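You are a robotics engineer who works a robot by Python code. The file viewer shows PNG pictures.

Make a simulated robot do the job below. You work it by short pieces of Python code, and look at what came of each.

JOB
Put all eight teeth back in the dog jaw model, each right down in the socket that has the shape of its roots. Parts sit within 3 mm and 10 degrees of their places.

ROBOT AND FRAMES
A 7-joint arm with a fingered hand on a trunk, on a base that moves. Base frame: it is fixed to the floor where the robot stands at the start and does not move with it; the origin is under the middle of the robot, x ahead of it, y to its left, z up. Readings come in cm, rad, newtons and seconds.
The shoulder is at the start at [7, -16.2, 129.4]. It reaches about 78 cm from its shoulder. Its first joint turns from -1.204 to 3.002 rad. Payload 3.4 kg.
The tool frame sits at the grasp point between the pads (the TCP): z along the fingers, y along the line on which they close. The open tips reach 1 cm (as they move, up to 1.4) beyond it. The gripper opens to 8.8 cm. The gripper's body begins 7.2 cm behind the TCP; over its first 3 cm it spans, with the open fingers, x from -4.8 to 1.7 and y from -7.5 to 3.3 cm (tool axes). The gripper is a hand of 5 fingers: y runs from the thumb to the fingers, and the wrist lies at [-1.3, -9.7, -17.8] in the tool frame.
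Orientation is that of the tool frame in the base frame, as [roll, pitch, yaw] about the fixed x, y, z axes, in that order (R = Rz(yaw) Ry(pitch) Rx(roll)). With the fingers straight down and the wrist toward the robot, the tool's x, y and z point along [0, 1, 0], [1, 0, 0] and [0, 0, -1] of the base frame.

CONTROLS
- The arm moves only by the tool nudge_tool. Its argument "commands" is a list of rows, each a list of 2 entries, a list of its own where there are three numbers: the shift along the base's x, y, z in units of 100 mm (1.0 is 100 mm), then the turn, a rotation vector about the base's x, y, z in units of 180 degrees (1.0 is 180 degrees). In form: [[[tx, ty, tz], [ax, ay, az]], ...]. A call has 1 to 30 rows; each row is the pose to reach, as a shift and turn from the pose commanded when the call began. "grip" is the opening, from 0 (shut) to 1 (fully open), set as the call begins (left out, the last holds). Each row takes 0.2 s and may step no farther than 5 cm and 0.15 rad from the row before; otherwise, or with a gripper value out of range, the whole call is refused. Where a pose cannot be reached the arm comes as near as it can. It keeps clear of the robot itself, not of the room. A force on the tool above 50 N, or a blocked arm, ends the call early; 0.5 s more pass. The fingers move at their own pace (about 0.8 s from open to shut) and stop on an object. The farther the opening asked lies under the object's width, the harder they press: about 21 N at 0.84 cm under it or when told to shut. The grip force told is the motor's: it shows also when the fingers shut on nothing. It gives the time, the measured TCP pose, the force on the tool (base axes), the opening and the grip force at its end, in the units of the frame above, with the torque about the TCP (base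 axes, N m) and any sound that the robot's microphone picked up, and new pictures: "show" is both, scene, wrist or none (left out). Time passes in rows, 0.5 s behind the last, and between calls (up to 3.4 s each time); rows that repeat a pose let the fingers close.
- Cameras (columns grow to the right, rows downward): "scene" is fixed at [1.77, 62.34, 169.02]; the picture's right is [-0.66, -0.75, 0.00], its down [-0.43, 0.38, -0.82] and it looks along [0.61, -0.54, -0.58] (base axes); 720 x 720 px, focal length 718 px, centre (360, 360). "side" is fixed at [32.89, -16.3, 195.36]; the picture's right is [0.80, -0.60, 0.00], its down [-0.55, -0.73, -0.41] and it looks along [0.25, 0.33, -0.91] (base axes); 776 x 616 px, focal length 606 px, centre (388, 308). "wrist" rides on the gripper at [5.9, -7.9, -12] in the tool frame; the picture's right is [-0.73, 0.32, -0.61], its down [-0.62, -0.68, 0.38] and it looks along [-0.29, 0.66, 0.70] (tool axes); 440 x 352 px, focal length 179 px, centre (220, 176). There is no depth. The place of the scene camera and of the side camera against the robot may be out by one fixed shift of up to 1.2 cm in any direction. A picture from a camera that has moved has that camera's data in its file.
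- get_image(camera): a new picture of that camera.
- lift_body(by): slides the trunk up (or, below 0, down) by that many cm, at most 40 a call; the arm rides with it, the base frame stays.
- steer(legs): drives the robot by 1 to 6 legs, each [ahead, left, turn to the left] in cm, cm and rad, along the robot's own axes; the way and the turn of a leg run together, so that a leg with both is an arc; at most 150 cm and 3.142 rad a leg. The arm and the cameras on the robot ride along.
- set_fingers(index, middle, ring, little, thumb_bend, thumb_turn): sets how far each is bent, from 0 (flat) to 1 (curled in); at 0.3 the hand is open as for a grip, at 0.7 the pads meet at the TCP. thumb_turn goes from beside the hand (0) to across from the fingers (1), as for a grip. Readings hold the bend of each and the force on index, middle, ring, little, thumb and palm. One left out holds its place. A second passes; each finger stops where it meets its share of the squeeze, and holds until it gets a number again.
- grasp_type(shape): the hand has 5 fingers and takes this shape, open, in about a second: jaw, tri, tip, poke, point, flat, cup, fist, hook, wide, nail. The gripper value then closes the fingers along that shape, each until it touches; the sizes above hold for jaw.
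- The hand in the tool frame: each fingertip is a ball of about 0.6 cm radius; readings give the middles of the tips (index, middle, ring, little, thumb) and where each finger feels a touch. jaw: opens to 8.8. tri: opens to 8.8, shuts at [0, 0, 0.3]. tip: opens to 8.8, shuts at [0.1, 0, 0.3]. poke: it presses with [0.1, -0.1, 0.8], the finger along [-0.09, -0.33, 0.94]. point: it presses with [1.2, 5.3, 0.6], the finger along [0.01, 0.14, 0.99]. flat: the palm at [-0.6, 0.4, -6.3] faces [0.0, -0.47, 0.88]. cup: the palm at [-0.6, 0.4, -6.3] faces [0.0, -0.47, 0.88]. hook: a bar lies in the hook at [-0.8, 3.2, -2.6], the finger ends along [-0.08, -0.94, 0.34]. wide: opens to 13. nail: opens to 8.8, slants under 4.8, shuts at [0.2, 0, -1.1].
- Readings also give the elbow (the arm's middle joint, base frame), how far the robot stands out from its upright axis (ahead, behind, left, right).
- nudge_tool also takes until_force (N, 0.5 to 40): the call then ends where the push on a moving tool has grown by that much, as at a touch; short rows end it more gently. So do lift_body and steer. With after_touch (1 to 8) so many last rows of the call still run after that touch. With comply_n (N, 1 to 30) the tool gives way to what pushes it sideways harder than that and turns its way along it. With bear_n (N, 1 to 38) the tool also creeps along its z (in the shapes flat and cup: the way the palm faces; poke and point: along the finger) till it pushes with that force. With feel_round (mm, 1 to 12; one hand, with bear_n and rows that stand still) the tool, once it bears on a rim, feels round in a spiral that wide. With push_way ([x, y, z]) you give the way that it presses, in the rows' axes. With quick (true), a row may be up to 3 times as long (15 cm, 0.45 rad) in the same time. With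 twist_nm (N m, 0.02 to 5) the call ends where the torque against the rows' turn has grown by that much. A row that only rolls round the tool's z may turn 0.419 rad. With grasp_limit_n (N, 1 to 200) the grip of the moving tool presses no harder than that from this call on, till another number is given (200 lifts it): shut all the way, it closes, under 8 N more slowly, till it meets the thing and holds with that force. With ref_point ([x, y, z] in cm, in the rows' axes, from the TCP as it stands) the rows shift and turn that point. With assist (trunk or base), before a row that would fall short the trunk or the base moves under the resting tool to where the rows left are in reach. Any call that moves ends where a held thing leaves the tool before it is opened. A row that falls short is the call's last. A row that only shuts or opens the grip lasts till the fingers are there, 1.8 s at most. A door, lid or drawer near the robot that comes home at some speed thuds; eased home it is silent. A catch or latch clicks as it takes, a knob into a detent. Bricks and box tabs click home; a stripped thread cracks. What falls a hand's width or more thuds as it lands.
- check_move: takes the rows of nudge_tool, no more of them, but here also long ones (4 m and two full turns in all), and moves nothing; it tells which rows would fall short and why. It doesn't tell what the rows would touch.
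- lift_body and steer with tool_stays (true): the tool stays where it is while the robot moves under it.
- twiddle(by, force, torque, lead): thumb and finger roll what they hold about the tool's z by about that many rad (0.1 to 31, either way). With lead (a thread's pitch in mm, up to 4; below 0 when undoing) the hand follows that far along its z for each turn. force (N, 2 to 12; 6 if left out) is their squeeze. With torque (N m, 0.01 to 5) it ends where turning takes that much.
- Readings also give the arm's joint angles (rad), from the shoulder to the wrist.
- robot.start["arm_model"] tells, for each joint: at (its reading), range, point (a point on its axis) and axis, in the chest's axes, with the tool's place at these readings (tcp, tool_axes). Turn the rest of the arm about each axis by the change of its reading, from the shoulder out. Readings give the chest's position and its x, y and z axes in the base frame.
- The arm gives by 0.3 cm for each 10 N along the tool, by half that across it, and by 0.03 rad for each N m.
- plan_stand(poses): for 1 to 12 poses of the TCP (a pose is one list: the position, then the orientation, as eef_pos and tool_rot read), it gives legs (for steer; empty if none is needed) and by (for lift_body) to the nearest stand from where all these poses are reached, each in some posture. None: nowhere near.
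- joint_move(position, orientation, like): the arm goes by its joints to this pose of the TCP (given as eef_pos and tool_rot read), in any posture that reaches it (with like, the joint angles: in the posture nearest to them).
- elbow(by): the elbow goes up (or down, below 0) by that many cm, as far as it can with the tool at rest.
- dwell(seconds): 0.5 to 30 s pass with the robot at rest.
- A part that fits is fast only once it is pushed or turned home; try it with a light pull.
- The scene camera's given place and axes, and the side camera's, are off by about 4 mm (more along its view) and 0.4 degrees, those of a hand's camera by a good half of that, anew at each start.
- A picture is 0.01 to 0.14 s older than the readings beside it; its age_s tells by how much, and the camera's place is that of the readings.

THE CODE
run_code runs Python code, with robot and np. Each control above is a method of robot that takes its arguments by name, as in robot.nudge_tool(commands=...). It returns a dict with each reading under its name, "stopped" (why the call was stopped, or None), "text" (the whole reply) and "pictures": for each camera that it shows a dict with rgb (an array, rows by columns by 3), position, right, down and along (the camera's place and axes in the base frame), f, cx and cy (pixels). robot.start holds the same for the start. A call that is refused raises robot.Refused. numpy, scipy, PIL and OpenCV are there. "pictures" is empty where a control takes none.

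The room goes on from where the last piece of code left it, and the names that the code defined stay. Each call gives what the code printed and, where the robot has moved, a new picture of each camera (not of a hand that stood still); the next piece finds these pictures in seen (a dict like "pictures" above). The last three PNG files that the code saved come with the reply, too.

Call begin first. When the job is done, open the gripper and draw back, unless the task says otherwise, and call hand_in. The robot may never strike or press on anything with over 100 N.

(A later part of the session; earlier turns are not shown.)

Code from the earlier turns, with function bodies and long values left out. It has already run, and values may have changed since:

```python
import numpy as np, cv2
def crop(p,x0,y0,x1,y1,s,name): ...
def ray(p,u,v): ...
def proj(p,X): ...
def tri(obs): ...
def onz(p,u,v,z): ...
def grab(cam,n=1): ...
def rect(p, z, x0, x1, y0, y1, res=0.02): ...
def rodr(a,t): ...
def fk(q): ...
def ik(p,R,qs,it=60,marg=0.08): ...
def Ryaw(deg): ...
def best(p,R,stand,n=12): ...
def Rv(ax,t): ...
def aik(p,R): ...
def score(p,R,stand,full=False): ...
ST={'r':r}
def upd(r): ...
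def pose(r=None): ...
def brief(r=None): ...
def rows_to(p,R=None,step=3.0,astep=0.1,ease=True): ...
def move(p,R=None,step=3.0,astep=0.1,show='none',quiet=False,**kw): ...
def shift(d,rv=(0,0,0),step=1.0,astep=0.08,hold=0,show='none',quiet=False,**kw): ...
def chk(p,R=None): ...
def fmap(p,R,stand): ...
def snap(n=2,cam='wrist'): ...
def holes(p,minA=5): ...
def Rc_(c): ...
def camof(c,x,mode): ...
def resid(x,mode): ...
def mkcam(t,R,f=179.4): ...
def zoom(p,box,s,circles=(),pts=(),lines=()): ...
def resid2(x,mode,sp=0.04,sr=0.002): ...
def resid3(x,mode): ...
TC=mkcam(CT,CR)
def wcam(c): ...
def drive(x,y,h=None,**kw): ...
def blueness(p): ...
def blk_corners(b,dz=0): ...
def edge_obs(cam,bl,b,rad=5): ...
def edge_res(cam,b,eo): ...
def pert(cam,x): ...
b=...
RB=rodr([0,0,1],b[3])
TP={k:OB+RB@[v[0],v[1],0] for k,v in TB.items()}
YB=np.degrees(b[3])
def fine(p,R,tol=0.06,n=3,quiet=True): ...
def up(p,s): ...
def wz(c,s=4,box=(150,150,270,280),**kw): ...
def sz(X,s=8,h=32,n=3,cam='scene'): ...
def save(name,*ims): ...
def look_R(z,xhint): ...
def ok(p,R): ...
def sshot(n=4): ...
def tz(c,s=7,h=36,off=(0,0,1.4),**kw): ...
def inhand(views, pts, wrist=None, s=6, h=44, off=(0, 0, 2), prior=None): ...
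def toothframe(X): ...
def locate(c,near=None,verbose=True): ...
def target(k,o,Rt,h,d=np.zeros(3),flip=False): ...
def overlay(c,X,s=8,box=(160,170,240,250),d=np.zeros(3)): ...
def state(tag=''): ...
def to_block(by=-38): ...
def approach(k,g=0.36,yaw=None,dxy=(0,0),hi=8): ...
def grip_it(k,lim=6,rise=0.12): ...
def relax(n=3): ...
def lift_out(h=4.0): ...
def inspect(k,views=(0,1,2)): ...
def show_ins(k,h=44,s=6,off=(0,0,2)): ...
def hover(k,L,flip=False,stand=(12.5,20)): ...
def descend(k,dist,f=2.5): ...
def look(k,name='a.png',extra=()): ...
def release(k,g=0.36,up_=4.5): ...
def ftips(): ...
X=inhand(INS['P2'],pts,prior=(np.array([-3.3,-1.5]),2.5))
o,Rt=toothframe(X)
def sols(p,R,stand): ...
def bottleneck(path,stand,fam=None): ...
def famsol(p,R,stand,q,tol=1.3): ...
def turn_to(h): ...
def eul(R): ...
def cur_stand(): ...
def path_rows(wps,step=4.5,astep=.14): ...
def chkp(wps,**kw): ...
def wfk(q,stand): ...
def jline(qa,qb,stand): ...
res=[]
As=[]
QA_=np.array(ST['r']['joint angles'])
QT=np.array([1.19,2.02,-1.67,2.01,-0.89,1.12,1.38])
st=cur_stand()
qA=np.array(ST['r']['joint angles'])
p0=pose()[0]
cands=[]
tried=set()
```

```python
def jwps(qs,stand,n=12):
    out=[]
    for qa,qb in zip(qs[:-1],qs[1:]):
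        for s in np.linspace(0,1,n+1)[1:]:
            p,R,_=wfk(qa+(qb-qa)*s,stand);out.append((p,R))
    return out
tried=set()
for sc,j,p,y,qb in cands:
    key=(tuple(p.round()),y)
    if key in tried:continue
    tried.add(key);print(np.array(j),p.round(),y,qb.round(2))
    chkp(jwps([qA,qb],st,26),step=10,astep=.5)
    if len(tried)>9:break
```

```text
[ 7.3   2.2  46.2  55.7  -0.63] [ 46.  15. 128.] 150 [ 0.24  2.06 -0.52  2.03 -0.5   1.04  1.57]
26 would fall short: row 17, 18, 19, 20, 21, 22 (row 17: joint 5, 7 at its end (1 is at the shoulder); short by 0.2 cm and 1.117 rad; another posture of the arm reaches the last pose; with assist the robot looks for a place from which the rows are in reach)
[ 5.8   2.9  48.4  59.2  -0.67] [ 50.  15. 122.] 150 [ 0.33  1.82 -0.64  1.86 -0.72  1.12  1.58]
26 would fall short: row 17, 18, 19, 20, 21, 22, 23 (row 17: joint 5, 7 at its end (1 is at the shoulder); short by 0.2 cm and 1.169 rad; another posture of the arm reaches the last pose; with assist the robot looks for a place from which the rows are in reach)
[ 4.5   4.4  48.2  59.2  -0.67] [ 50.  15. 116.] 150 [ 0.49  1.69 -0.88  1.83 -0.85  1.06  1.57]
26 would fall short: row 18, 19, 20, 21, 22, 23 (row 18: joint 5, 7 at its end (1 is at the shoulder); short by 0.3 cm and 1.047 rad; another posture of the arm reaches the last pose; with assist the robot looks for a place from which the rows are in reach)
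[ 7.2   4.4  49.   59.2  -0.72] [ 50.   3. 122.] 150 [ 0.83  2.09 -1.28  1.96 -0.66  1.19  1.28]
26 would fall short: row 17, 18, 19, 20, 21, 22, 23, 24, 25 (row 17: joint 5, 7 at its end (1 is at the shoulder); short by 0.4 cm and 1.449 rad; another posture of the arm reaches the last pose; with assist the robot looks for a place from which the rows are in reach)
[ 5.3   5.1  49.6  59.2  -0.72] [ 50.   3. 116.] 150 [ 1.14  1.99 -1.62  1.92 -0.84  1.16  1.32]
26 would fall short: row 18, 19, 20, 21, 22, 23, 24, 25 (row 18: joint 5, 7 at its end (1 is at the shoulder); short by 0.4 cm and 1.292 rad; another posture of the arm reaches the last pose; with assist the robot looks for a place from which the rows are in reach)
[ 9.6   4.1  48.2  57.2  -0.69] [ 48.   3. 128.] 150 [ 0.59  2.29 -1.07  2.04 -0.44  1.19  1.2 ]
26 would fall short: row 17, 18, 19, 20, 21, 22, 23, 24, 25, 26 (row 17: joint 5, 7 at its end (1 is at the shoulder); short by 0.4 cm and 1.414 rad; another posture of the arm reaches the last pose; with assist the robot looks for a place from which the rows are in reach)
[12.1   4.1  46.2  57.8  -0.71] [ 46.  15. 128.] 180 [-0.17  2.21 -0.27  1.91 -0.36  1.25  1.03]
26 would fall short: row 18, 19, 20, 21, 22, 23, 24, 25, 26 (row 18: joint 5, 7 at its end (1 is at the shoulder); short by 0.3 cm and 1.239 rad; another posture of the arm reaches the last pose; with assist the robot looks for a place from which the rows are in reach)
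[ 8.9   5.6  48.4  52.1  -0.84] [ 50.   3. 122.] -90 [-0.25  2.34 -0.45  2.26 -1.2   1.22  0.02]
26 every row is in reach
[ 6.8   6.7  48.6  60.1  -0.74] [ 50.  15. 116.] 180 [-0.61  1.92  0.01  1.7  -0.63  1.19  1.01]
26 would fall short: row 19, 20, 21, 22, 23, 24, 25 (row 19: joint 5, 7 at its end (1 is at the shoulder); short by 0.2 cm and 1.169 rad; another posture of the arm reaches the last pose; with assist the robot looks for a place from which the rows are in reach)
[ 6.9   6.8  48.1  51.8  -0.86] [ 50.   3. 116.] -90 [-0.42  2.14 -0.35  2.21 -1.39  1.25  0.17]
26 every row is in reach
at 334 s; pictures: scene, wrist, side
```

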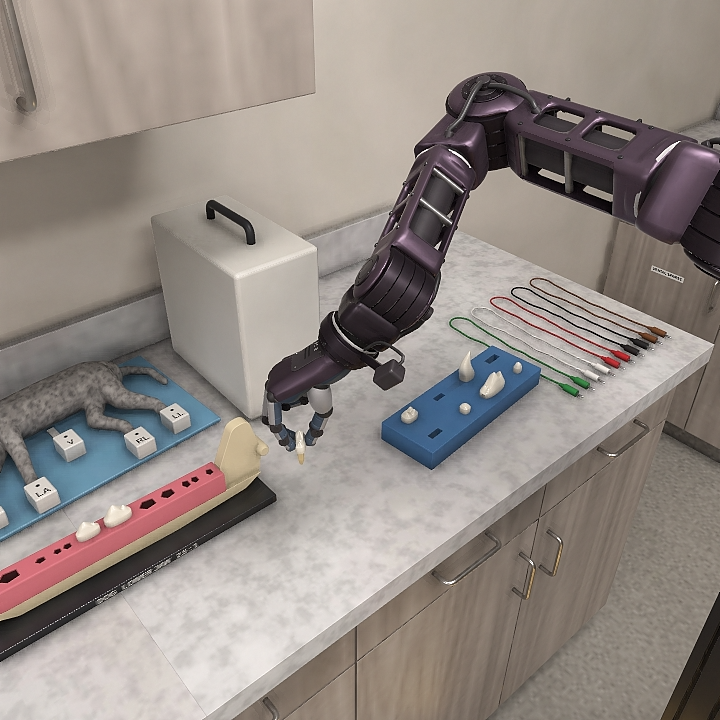

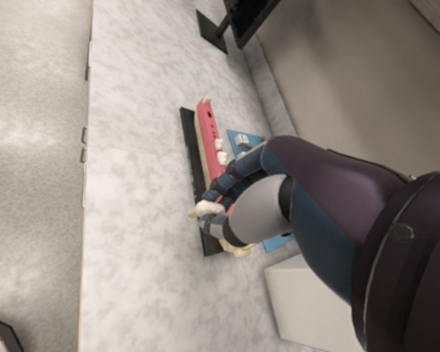

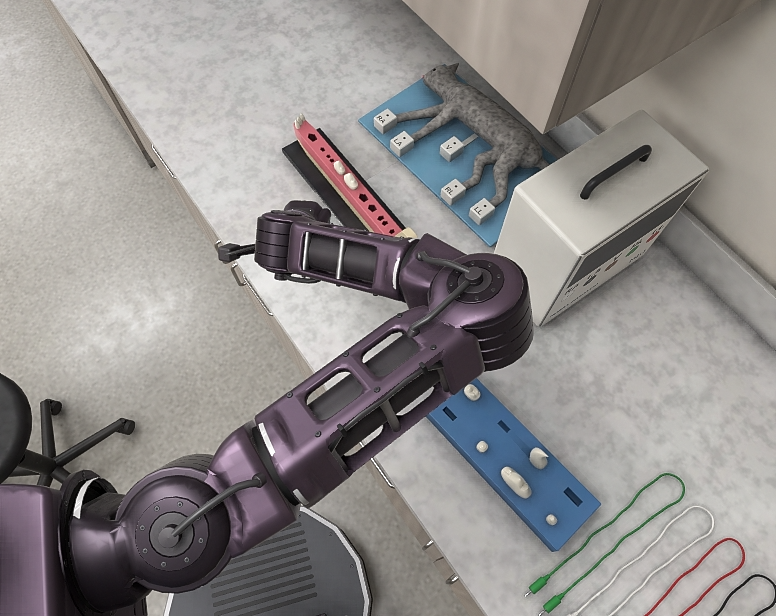

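```python
def follow(wps,step=3,astep=.12,**kw):
    # split in chunks whose turn stays well under half a turn
    i=0
    while i<len(wps):
        n=len(wps)-i
        while True:
            rows=path_rows(wps[i:i+n],step,astep)
            if len(rows)<=30 and max(np.linalg.norm(r[1]) for r in rows)<0.85:break
            n-=1
        t=robot.check_move(commands=rows)['text']
        if not t.startswith('every row'):print('NOT RUN',i,t[:300]);return False
        r=upd(robot.nudge_tool(commands=rows,**kw));brief()
        if r['stopped']:return False
        i+=n
    return True
QM=np.array([-0.42,2.14,-0.35,2.21,-1.39,1.25,0.17])
follow(jwps([qA,QM],st,28));print(ST['r']['elbow'])
p=pose()[0];chkp([(p+[0,-2,0],Ryaw(-130)),(p+[0,-4,-2],Ryaw(-175))])
```

```text
t 341.2 p [ 51.58   2.86 115.53] rv [  2.7   8.5 -82.5] F [0.4, 0.4, 0.8] w 0.87 ff [1.4, 1.6, 0.1, 0.0, 3.1, 0.0] q [0.03, 1.92, -0.62, 2.2, -1.55, 1.42, -0.02] cz 141.65 
t 342.4 p [ 50.5    3.01 116.32] rv [  0.6  -0.1 -89.8] F [-0.2, 0.9, 0.1] w 0.84 ff [2.2, 2.9, 0.1, 0.1, 5.2, 0.1] q [-0.31, 2.02, -0.34, 2.21, -1.44, 1.42, 0.2] cz 141.58 
[50.75, -5.96, 152.87]
12 every row is in reach
at 342 s; pictures: scene, wrist, side
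```

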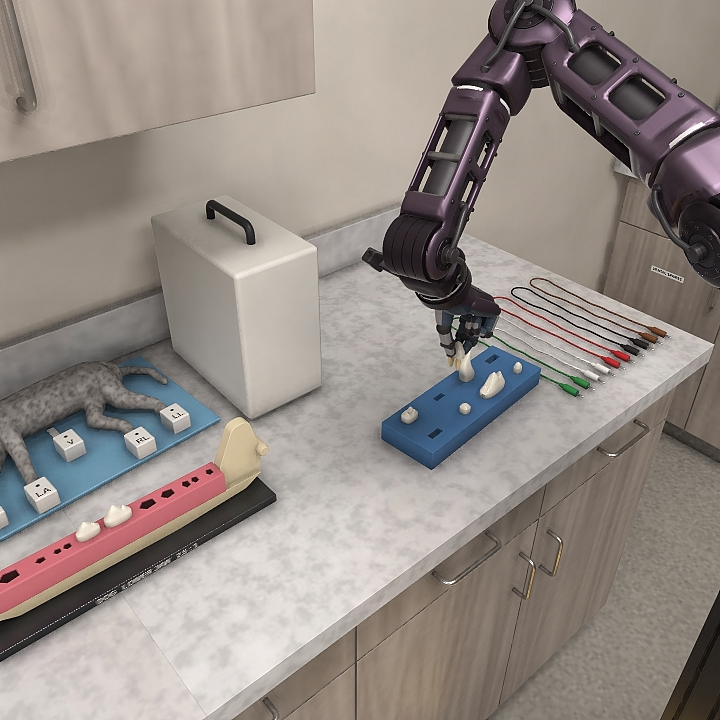

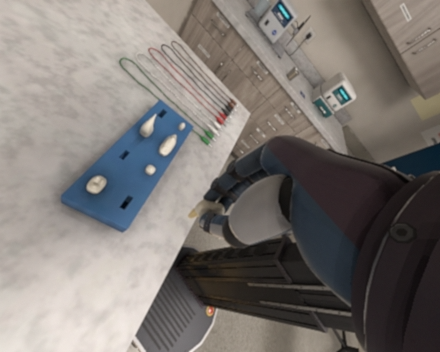

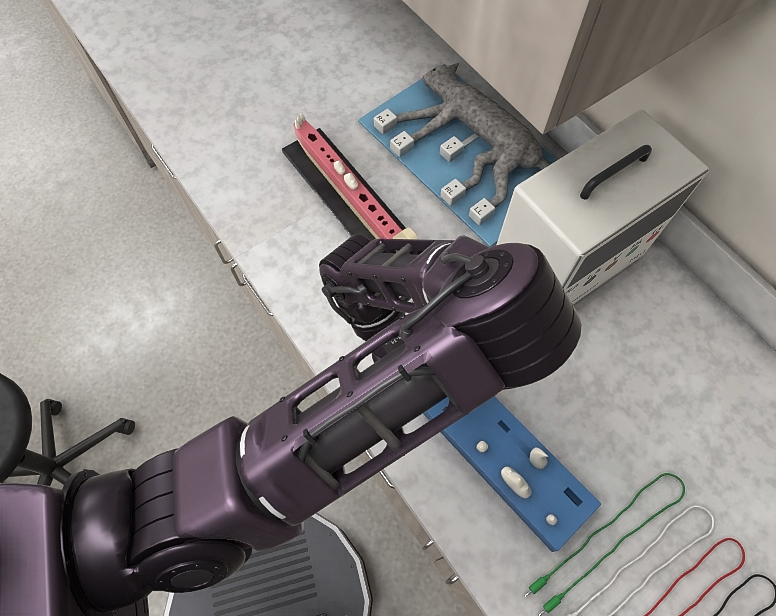

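```python
follow([(p+[0,-2,0],Ryaw(-130)),(p+[2,-10,-2],Ryaw(-175))],astep=.1)
drive(12.6,3)
upd(robot.lift_body(by=135-ST['r']['chest position'][2]));brief()
def slot_target(k,h,yaw):
    R=Ryaw(yaw)@Rt.T;return TP[k]+[0,0,h]-R@o,R
p,R=slot_target('P2',4.5,YB+180)
follow([(p,R)],step=1.5)
upd(robot.dwell(seconds=.5));c=snap(3);cam=wcam(c)
def ov2(c,k,s=7,box=(160,170,240,250)):
    cam=wcam(c);pts=[(proj(TC,v),(255,0,0)) for kk,v in X.items() if kk[1]=='t']+[(proj(cam,TP[k]+RB@[0,dy,0]),(0,255,0)) for dy in(-.6,.6)]
    return wz(c,s,box,pts=pts)
save('a.png',ov2(c,'P2'),sz(TP['P2']+[0,0,2]))
```

```text
t 345.9 p [ 52.57  -7.05 114.39] rv [  -0.3    0.3 -175.3] F [0.0, 0.0, -0.5] w 0.84 ff [2.3, 2.9, 0.1, 0.1, 5.2, 0.0] q [-0.04, 2.08, -1.16, 1.76, -0.46, 1.09, 0.23] cz 141.85 
t 347.7 p [ 60.18  -2.08 114.43] rv [  -0.3    0.2 -175.2] F [0.5, -0.6, -0.8] w 0.84 ff [2.1, 3.1, 0.0, 0.0, 5.1, 0.0] q [-0.04, 2.08, -1.16, 1.76, -0.46, 1.08, 0.23] cz 141.99 
   base [12.54, 2.8, 141.99] [12.08, 2.73, 1.192]
t 349.1 p [ 60.06  -2.17 107.37] rv [  -0.3    0.2 -175.2] F [-1.0, -0.2, -0.1] w 0.84 ff [2.1, 3.0, 0.1, 0.0, 5.1, 0.0] q [-0.03, 2.08, -1.16, 1.76, -0.47, 1.09, 0.23] cz 135.0 
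t 350.8 p [ 62.16  -8.05 101.01] rv [  -4.8   -3.5 -175.2] F [0.1, 0.3, -0.6] w 0.84 ff [2.1, 3.1, 0.0, 0.0, 5.0, 0.1] q [-0.07, 1.85, -1.25, 1.46, -0.49, 1.15, 0.1] cz 135.01
at 351 s; pictures: scene, wrist, side, a.png
```

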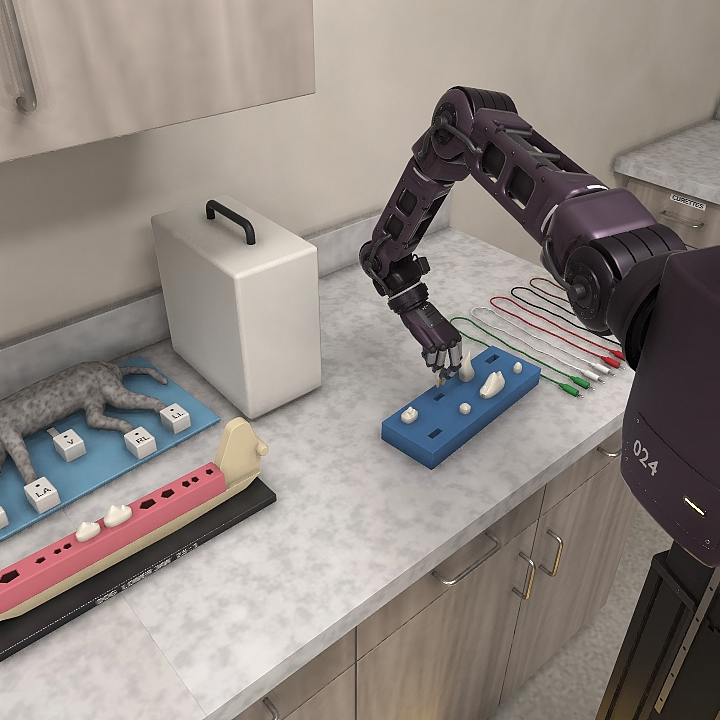

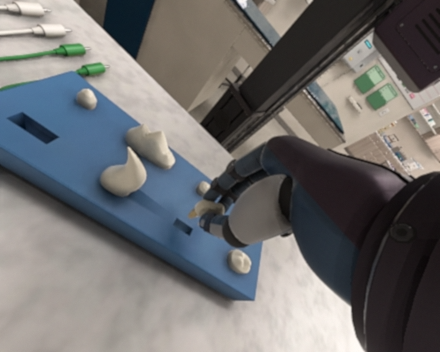

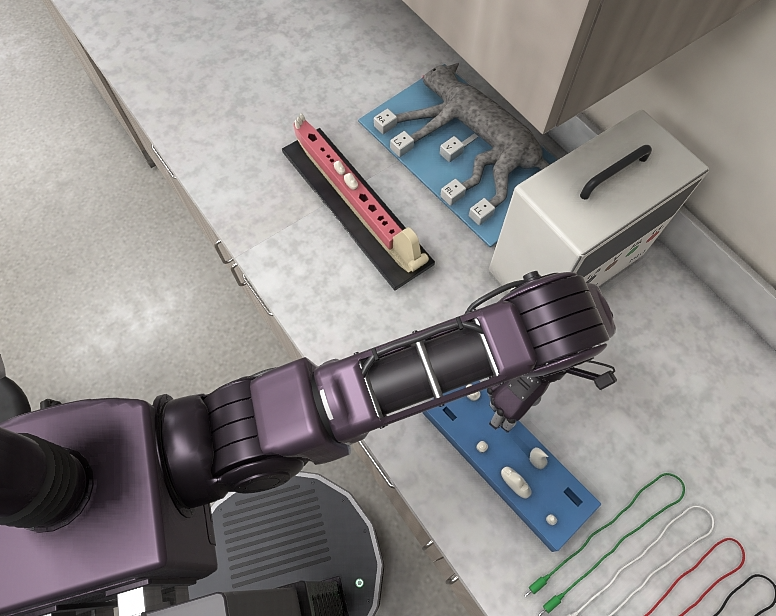

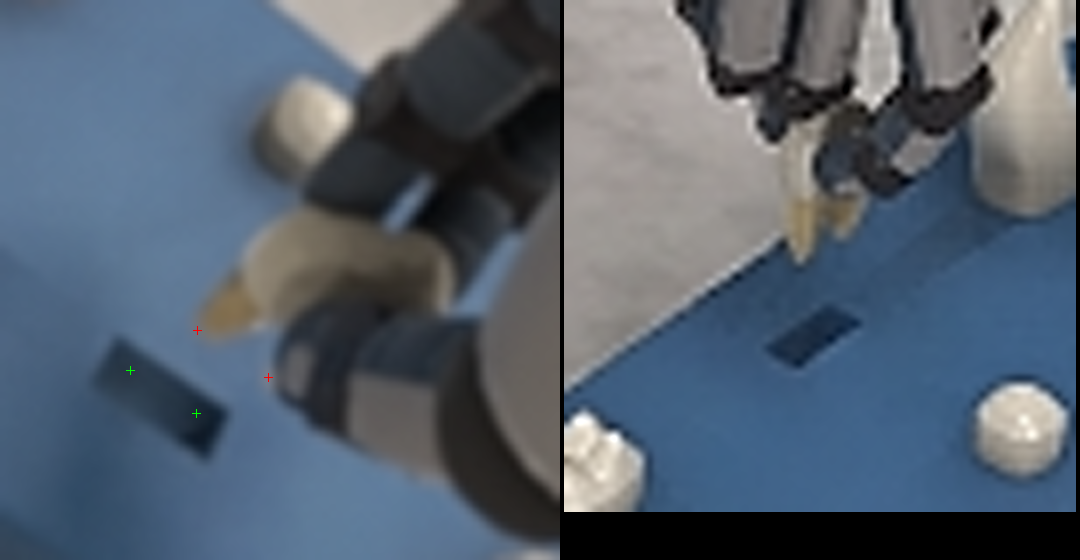

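```python
dX=np.array([-0.1,0.06,0]);X={k:v+dX for k,v in X.items()};o=o+dX
p,R=slot_target('P2',2.35,YB+180);fine(p+[0.03,0,0],R,quiet=False)
c=snap(3);save('a.png',ov2(c,'P2'),sz(TP['P2']+[0,0,1]))
```

```text
t 353.6 p [62.16 -8.14 99.06] rv [  -4.7   -3.4 -175.2] F [-0.2, -0.1, 1.2] w 0.84 ff [2.1, 3.0, 0.0, 0.0, 5.1, 0.0] q [-0.08, 1.79, -1.25, 1.42, -0.51, 1.14, 0.1] cz 135.0
at 354 s; pictures: scene, wrist, side, a.png
```

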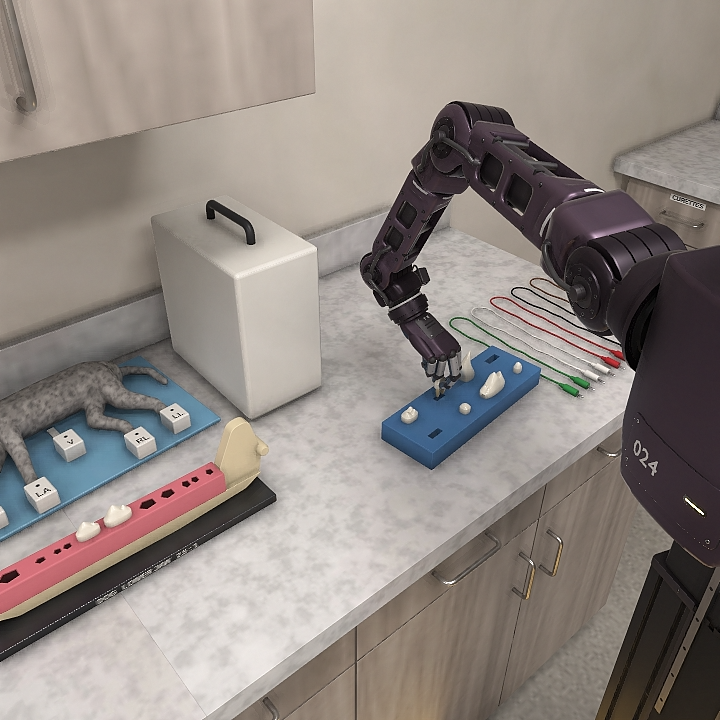

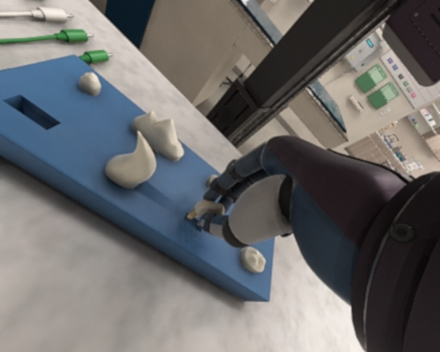

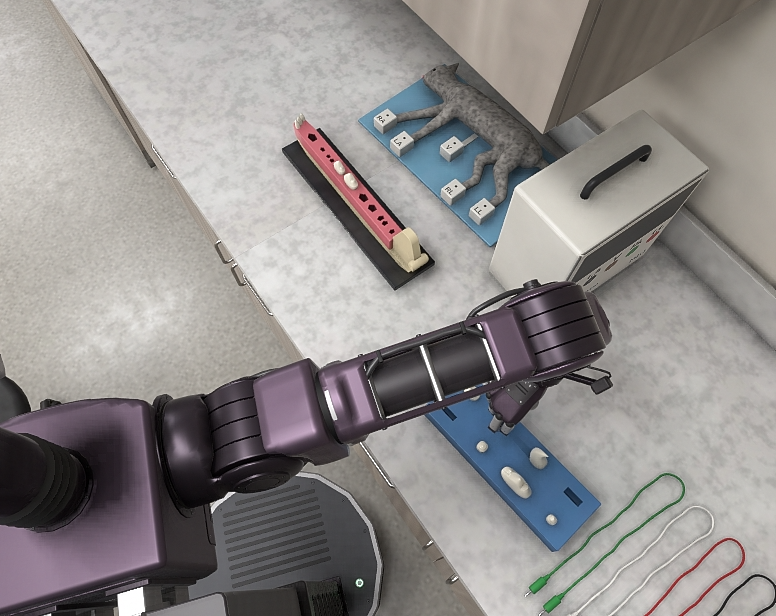

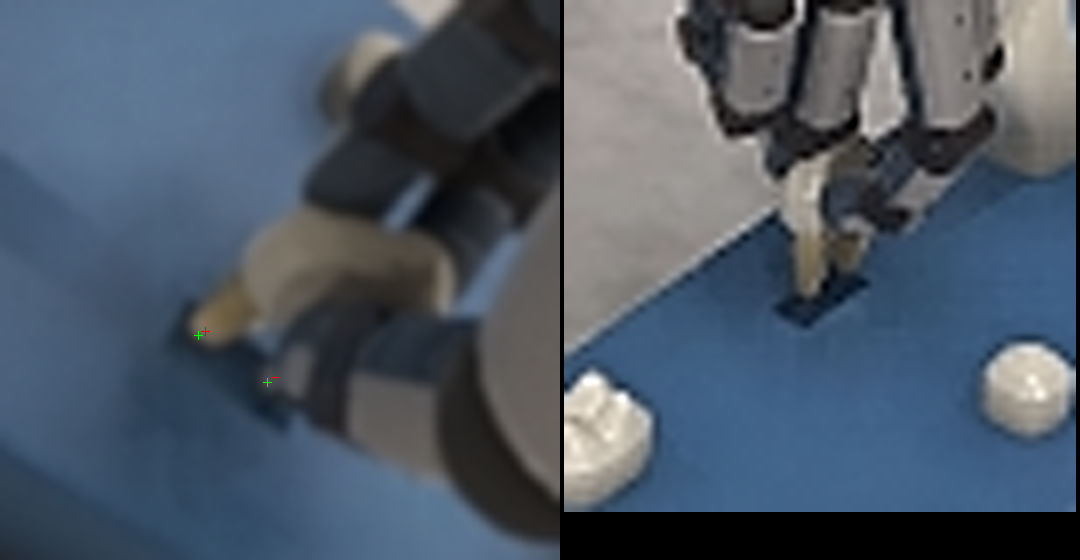

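```python
shift([0,0.1,0])
def hb():
    p,R=pose();h=(p+R@o)[2]-b[2];print('   h over block %.2f'%h,ST['r'].get('mean force'));return h
r=shift([0,0,-1.4],step=0.08,until_force=2.5,hold=2);hb()
if not r['stopped']:r=shift([0,0,-1.3],step=0.06,until_force=2.5,hold=2)
h=hb();c=snap(2);ims=[ov2(c,'P2'),sz(TP['P2']+[0,0,1])]
if h<0.2:
    shift([0,0,0],grip=0.3,hold=5);shift([0,0,3],step=.6);ims.append(sz(TP['P2']+[0,0,1]))
save('a.png',*ims)
```

```text
t 354.0 p [62.21 -8.07 99.04] rv [  -4.7   -3.4 -175.2] F [0.1, 0.2, 0.9] w 0.84 ff [2.0, 3.0, 0.0, 0.1, 5.1, 0.0] q [-0.08, 1.79, -1.24, 1.42, -0.51, 1.15, 0.11] cz 135.0 
t 358.2 p [62.12 -7.96 97.78] rv [  -4.7   -3.4 -175.2] F [0.6, -0.9, -0.3] w 0.84 ff [2.1, 3.0, 0.1, 0.0, 5.1, 0.1] q [-0.09, 1.75, -1.23, 1.38, -0.53, 1.14, 0.12] cz 135.0 
   h over block 1.11 [-0.53, -0.2, 0.07]
t 362.6 p [62.11 -7.89 96.79] rv [  -4.7   -3.4 -175.2] F [-0.4, -0.6, -0.4] w 0.86 ff [1.9, 2.4, 0.0, 0.0, 4.2, 0.0] q [-0.09, 1.72, -1.22, 1.36, -0.54, 1.14, 0.12] cz 135.0 STOP:stopped in row 19: the force on the tool changed by as much as was asked; the commanded pose now lies on the row's line, as far along as the tool got
   h over block 0.12 None
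t 364.6 p [62.12 -7.89 96.79] rv [  -4.7   -3.4 -175.2] F [-0.2, 0.1, 0.1] w 2.79 ff [0.0, 0.1, 0.0, 0.1, 0.0, 0.0] q [-0.09, 1.72, -1.22, 1.36, -0.54, 1.14, 0.12] cz 135.0 
t 366.0 p [62.12 -7.88 99.69] rv [  -4.7   -3.4 -175. ] F [0.2, -0.5, -0.3] w 2.79 ff [0.0, 0.0, 0.1, 0.0, 0.0, 0.1] q [-0.08, 1.81, -1.24, 1.44, -0.5, 1.15, 0.11] cz 135.0
at 366 s; pictures: scene, wrist, side, a.png
```

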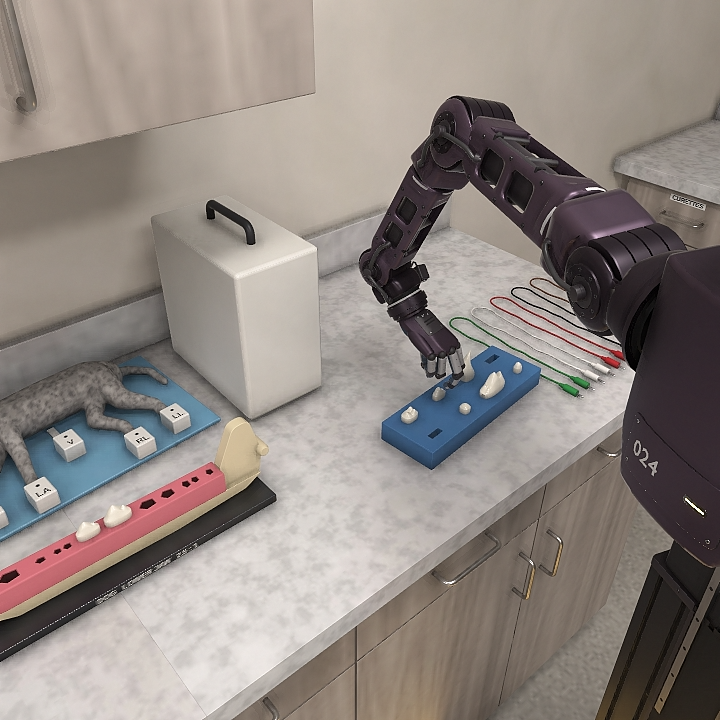

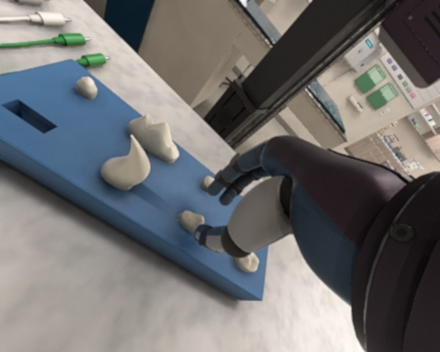

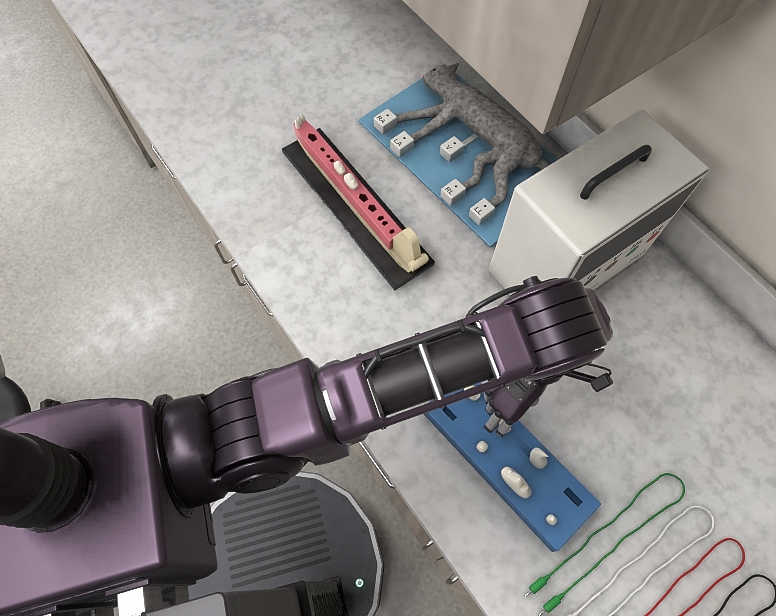

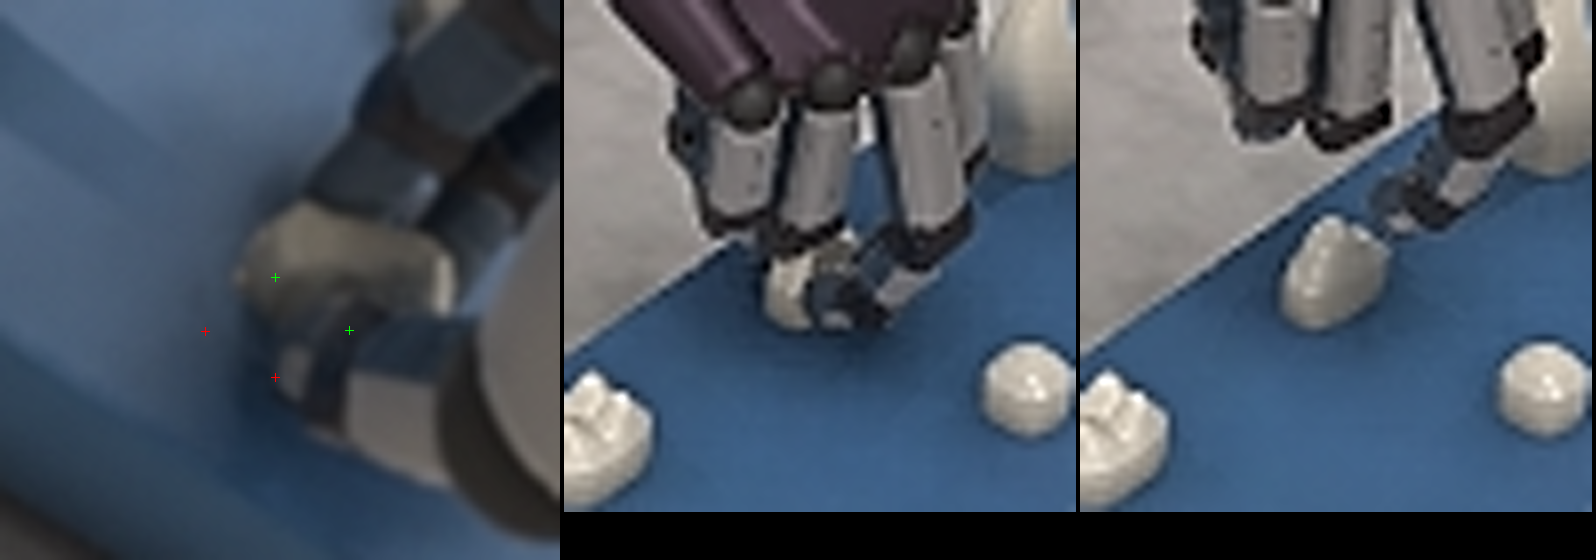

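```python
def grip2(k,gs,rise=0.1,lim=6):
    r=shift([0,0,-1.0],step=0.06,until_force=2.0,quiet=True)
    zt=pose()[0][2]
    shift([0,0,rise],hold=1)
    c0=snap()
    for g in gs:
        shift([0,0,0],grip=g,hold=4,grasp_limit_n=lim);ftips()
    c=snap()
    return [wz(c0),wz(c),sz(TP[k]+[0,0,2])]
shift([0,0,3],step=1)
approach('M2',0.42,yaw=YB+180,hi=6)
save('a.png',*grip2('M2',(0.27,0.2,0.14)))
```

```text
t 367.0 p [ 61.96  -7.96 102.76] rv [  -4.6   -3.4 -175.1] F [1.3, -1.0, -0.5] w 2.79 ff [0.1, 0.0, 0.0, 0.0, 0.0, 0.0] q [-0.07, 1.9, -1.26, 1.5, -0.47, 1.16, 0.09] cz 135.0 
t 371.5 p [61.48 -0.63 97.16] rv [ 5.000e-01  1.000e-01 -1.751e+02] F [-0.4, 0.7, -0.3] w 3.73 ff [0.0, 0.0, 0.0, 0.0, 0.0, 0.0] q [-0.12, 1.74, -1.01, 1.53, -0.65, 1.05, 0.35] cz 135.0 
t 374.7 p [61.38 -0.62 96.54] rv [ 5.000e-01  1.000e-01 -1.751e+02] F [0.2, 0.4, 0.5] w 3.73 ff [0.0, 0.0, 0.1, 0.0, 0.0, 0.0] q [-0.12, 1.72, -1.0, 1.51, -0.66, 1.06, 0.36] cz 135.0 STOP:stopped in row 13: the force on the tool changed by as much as was asked; the commanded pose now lies on the row's line, as far along as the tool got
t 375.1 p [61.46 -0.73 96.62] rv [ 5.000e-01  1.000e-01 -1.751e+02] F [-1.1, 0.9, 0.3] w 3.73 ff [0.0, 0.0, 0.0, 0.0, 0.0, 0.0] q [-0.12, 1.73, -1.01, 1.52, -0.66, 1.05, 0.36] cz 135.01 
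t 376.9 p [61.45 -0.74 96.61] rv [ 5.000e-01  1.000e-01 -1.752e+02] F [-0.7, -0.1, -0.4] w 2.46 ff [0.0, 0.0, 0.1, 0.0, 0.1, 0.1] q [-0.12, 1.73, -1.01, 1.52, -0.66, 1.05, 0.36] cz 135.0 
   tips [[0.69, 1.8, 0.33], [-0.81, 1.82, 0.34], [0.12, -1.96, 0.08]] meanF [-0.12, 0.24, -0.03]
t 379.1 p [61.5  -0.72 96.61] rv [ 5.000e-01  1.000e-01 -1.752e+02] F [1.2, -0.2, 0.8] w 1.57 ff [0.3, 0.5, 0.0, 0.0, 1.1, 0.1] q [-0.12, 1.73, -1.0, 1.51, -0.66, 1.06, 0.36] cz 135.0 
   tips [[0.71, 1.39, 0.4], [-0.65, 1.54, 0.27], [-0.03, -1.49, 0.32]] meanF [0.17, 0.03, 0.6]
t 380.2 p [61.51 -0.72 96.59] rv [ 5.000e-01  1.000e-01 -1.751e+02] F [0.3, 0.0, 0.5] w 1.66 ff [2.1, 2.4, 0.0, 0.0, 4.8, 0.0] q [-0.12, 1.73, -1.0, 1.51, -0.66, 1.06, 0.36] cz 135.0 
   tips [[0.67, 1.27, 0.32], [-0.7, 1.4, 0.29], [-0.05, -1.38, 0.14]] meanF [0.35, -0.24, -0.07]
at 380 s; pictures: scene, wrist, side, a.png
```

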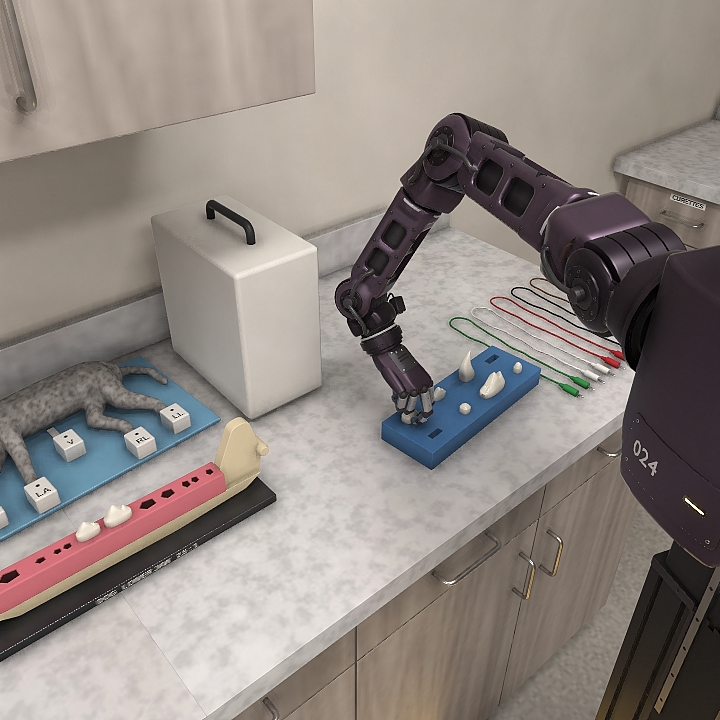

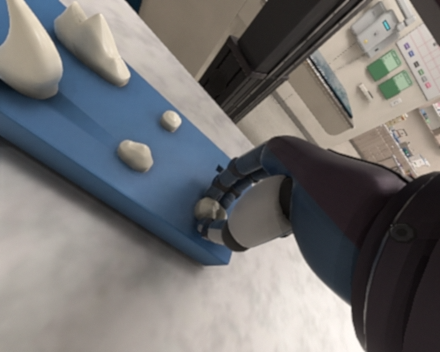

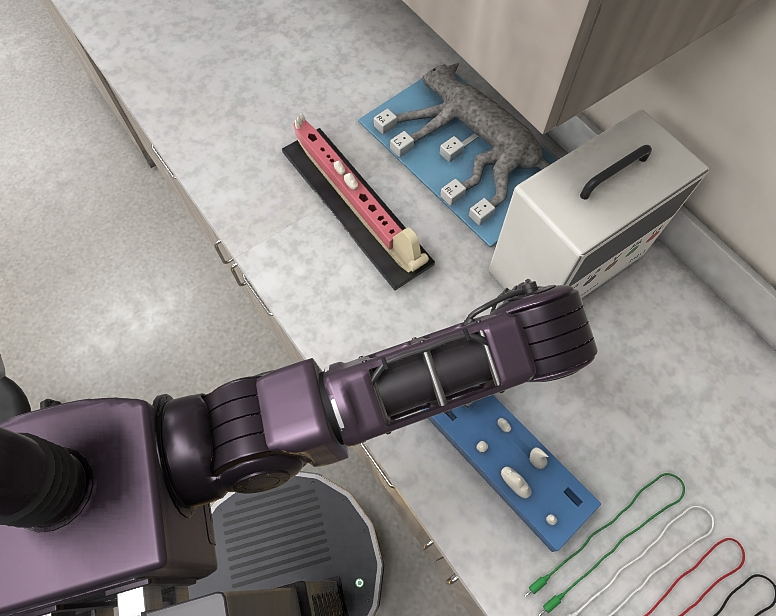

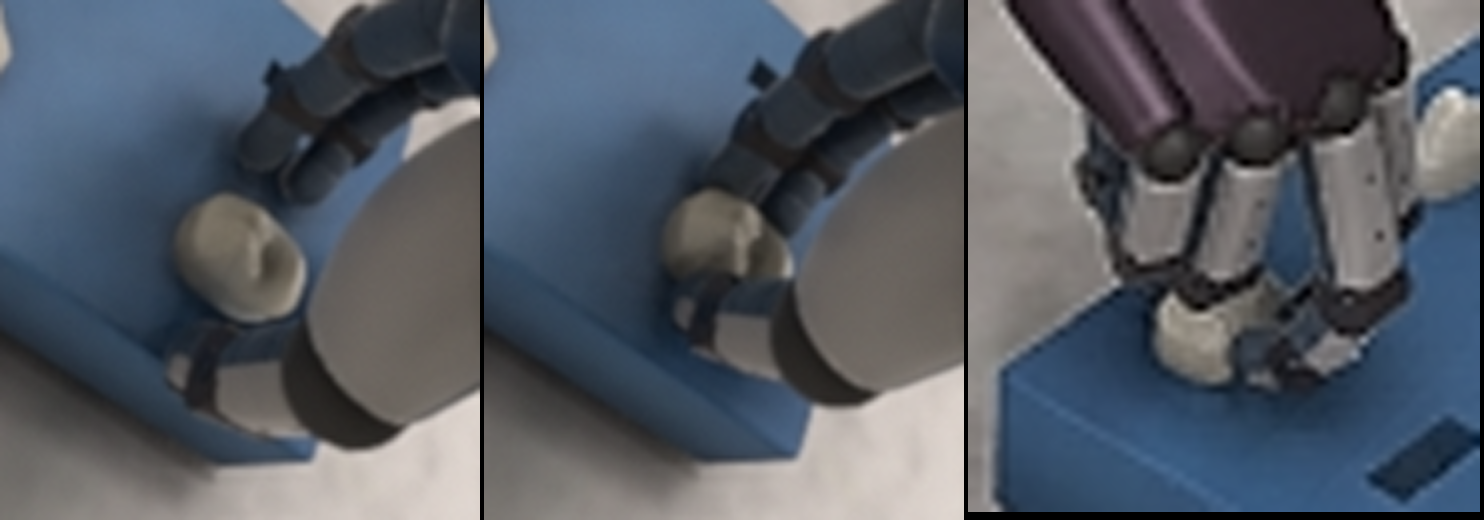

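```python
relax();c1=lift_out(3.8)
i0=sz(pose()[0]-[0,0,1.5])
def unflip1():
    p=pose()[0];move([p[0],p[1],106],None,step=1.5,quiet=True)
    move([60,-2,107.4],Ryaw(185),step=2,quiet=True)
    upd(robot.lift_body(by=142-ST['r']['chest position'][2]))
    drive(5,-2)
    return follow([([50.5,1,116],Ryaw(-130)),([50.5,3,116],Ryaw(-90))],astep=.1)
if unflip1():
    qn=np.array(ST['r']['joint angles']);chkp(jwps([qn,qA],cur_stand(),26),step=10,astep=.5)
save('a.png',wz(c1),i0)
```

```text
F [-0.26 -0.24  0.05]
t 382.4 p [61.39 -0.63 97.73] rv [ 5.000e-01  1.000e-01 -1.752e+02] F [0.6, 0.2, 1.2] w 1.42 ff [1.5, 2.9, 0.0, 0.1, 5.2, 0.0] q [-0.12, 1.76, -1.02, 1.54, -0.64, 1.05, 0.35] cz 135.01 
t 384.3 p [ 61.42  -0.71 100.47] rv [ 5.000e-01  1.000e-01 -1.752e+02] F [0.6, -0.2, 0.4] w 1.48 ff [2.0, 3.0, 0.0, 0.0, 5.2, 0.0] q [-0.1, 1.85, -1.04, 1.6, -0.59, 1.06, 0.33] cz 135.0 
[[0.59, 1.24, 0.44], [-0.75, 1.35, 0.29], [0.1, -1.44, 0.18]]
t 389.6 p [ 52.4   -6.76 114.29] rv [  -0.    -0.4 -175.1] F [-0.3, 0.0, 0.1] w 1.55 ff [1.9, 3.7, 0.0, 0.0, 5.6, 0.0] q [-0.01, 2.08, -1.16, 1.77, -0.49, 1.08, 0.26] cz 141.95 
   base [5.04, -1.82, 141.95] [4.93, -1.64, 1.194]
t 392.9 p [ 50.44   3.01 115.93] rv [ -0.2   0.2 -90. ] F [-0.4, -0.5, 0.9] w 1.55 ff [1.8, 3.7, 0.0, 0.1, 5.5, 0.1] q [-0.49, 2.22, -0.36, 2.2, -1.34, 1.15, 0.14] cz 141.97 
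26 every row is in reach
at 393 s; pictures: scene, wrist, side, a.png
```

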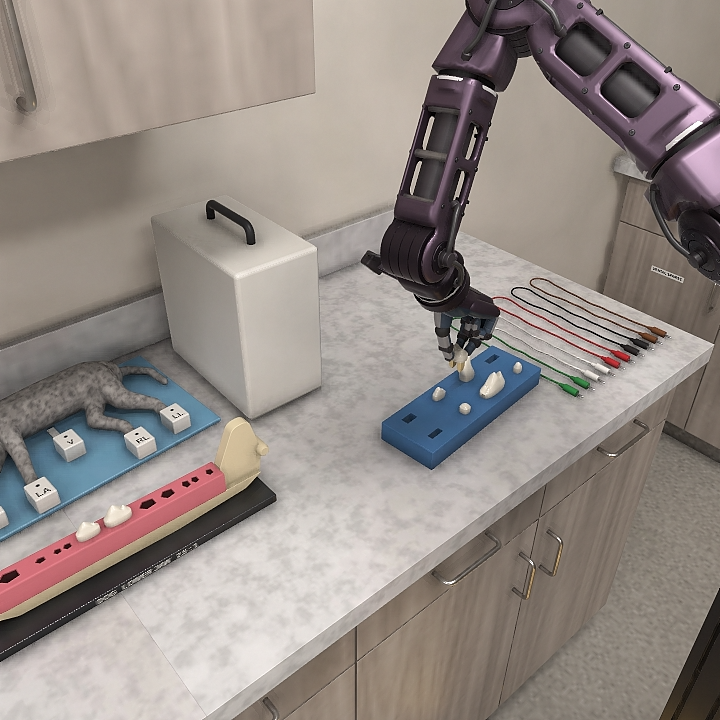

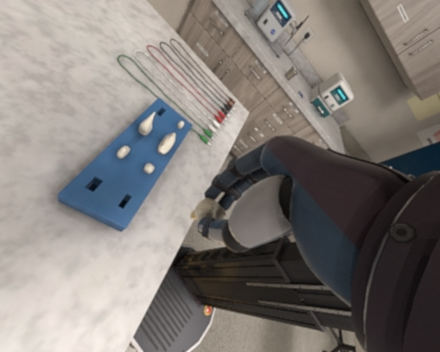

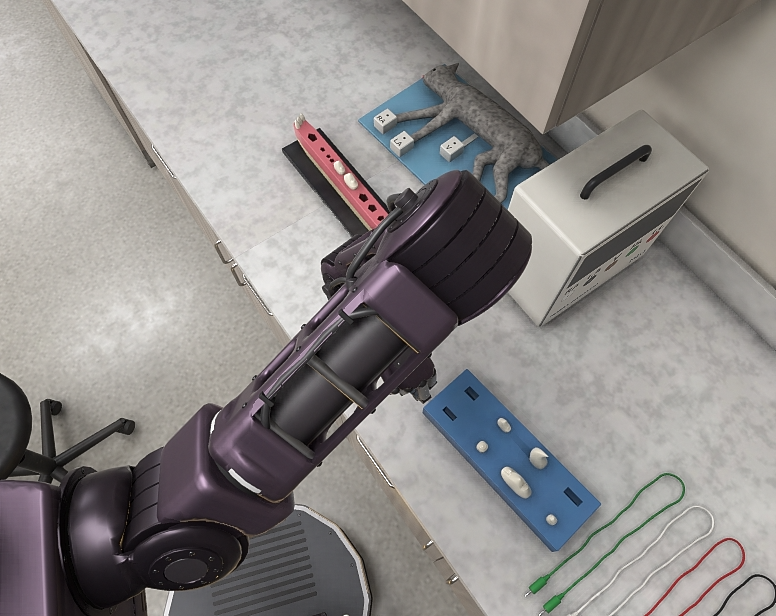

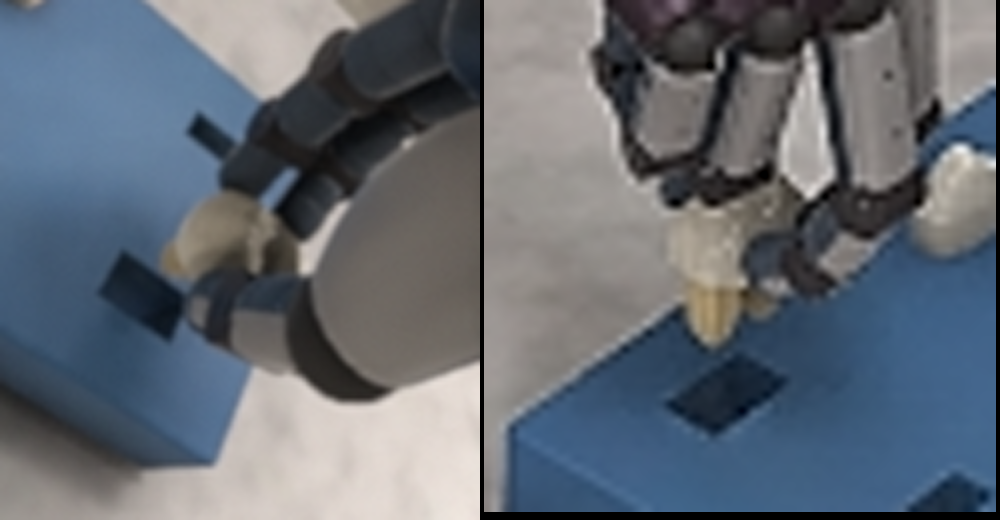

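```python
c=snap(3);print(c['tips'][[0,1,4]],ST['r'].get('touch'))
save('a.png',wz(c1,7,(170,180,240,250)),wz(c,7,(170,180,240,250)),sz(pose()[0]-[0,0,1.0],8,n=4))
```

```text
[[ 0.59  1.24  0.44]
 [-0.78  1.39  0.28]
 [-0.02 -1.43  0.2 ]] [[0.67, 0.89, 0.36], [-0.82, 0.96, 0.28], None, None, [-0.03, -0.92, 0.33]]
at 393 s; pictures: a.png
```

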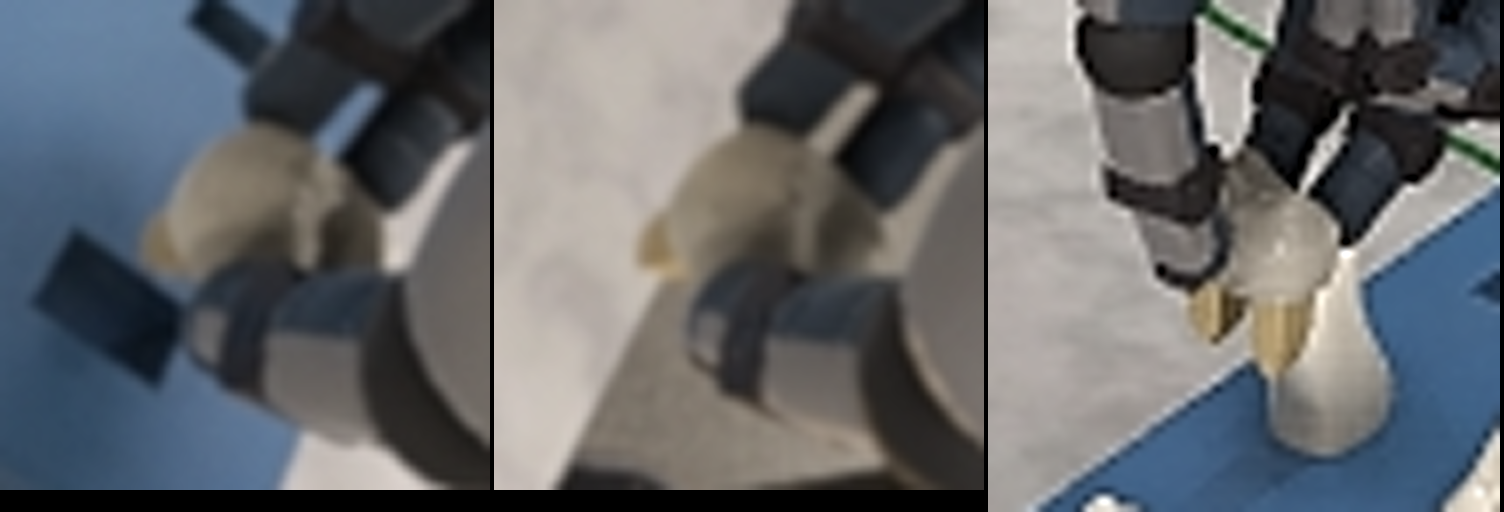

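```python
follow(jwps([qn,qA],cur_stand(),28));print(ST['r']['elbow'],qA)
```

```text
t 399.2 p [ 48.57  25.51 112.9 ] rv [ 5.7 13.7 32.8] F [0.3, 0.2, 0.2] w 1.56 ff [2.0, 3.5, 0.0, 0.1, 5.6, 0.0] q [-0.84, 2.0, 0.25, 2.16, -2.32, 0.8, -1.18] cz 141.99 
t 401.6 p [ 50.25  28.67 116.38] rv [ 0.  -0.2 50. ] F [0.7, -0.4, -1.2] w 1.56 ff [1.9, 3.5, 0.1, 0.0, 5.5, 0.0] q [-0.79, 2.1, 0.24, 2.17, -2.47, 0.82, -1.34] cz 141.99 
[52.0, 1.73, 151.29] [ 1.901  1.292 -2.262  2.155 -2.405  1.052 -1.655]
at 402 s; pictures: scene, wrist, side
```

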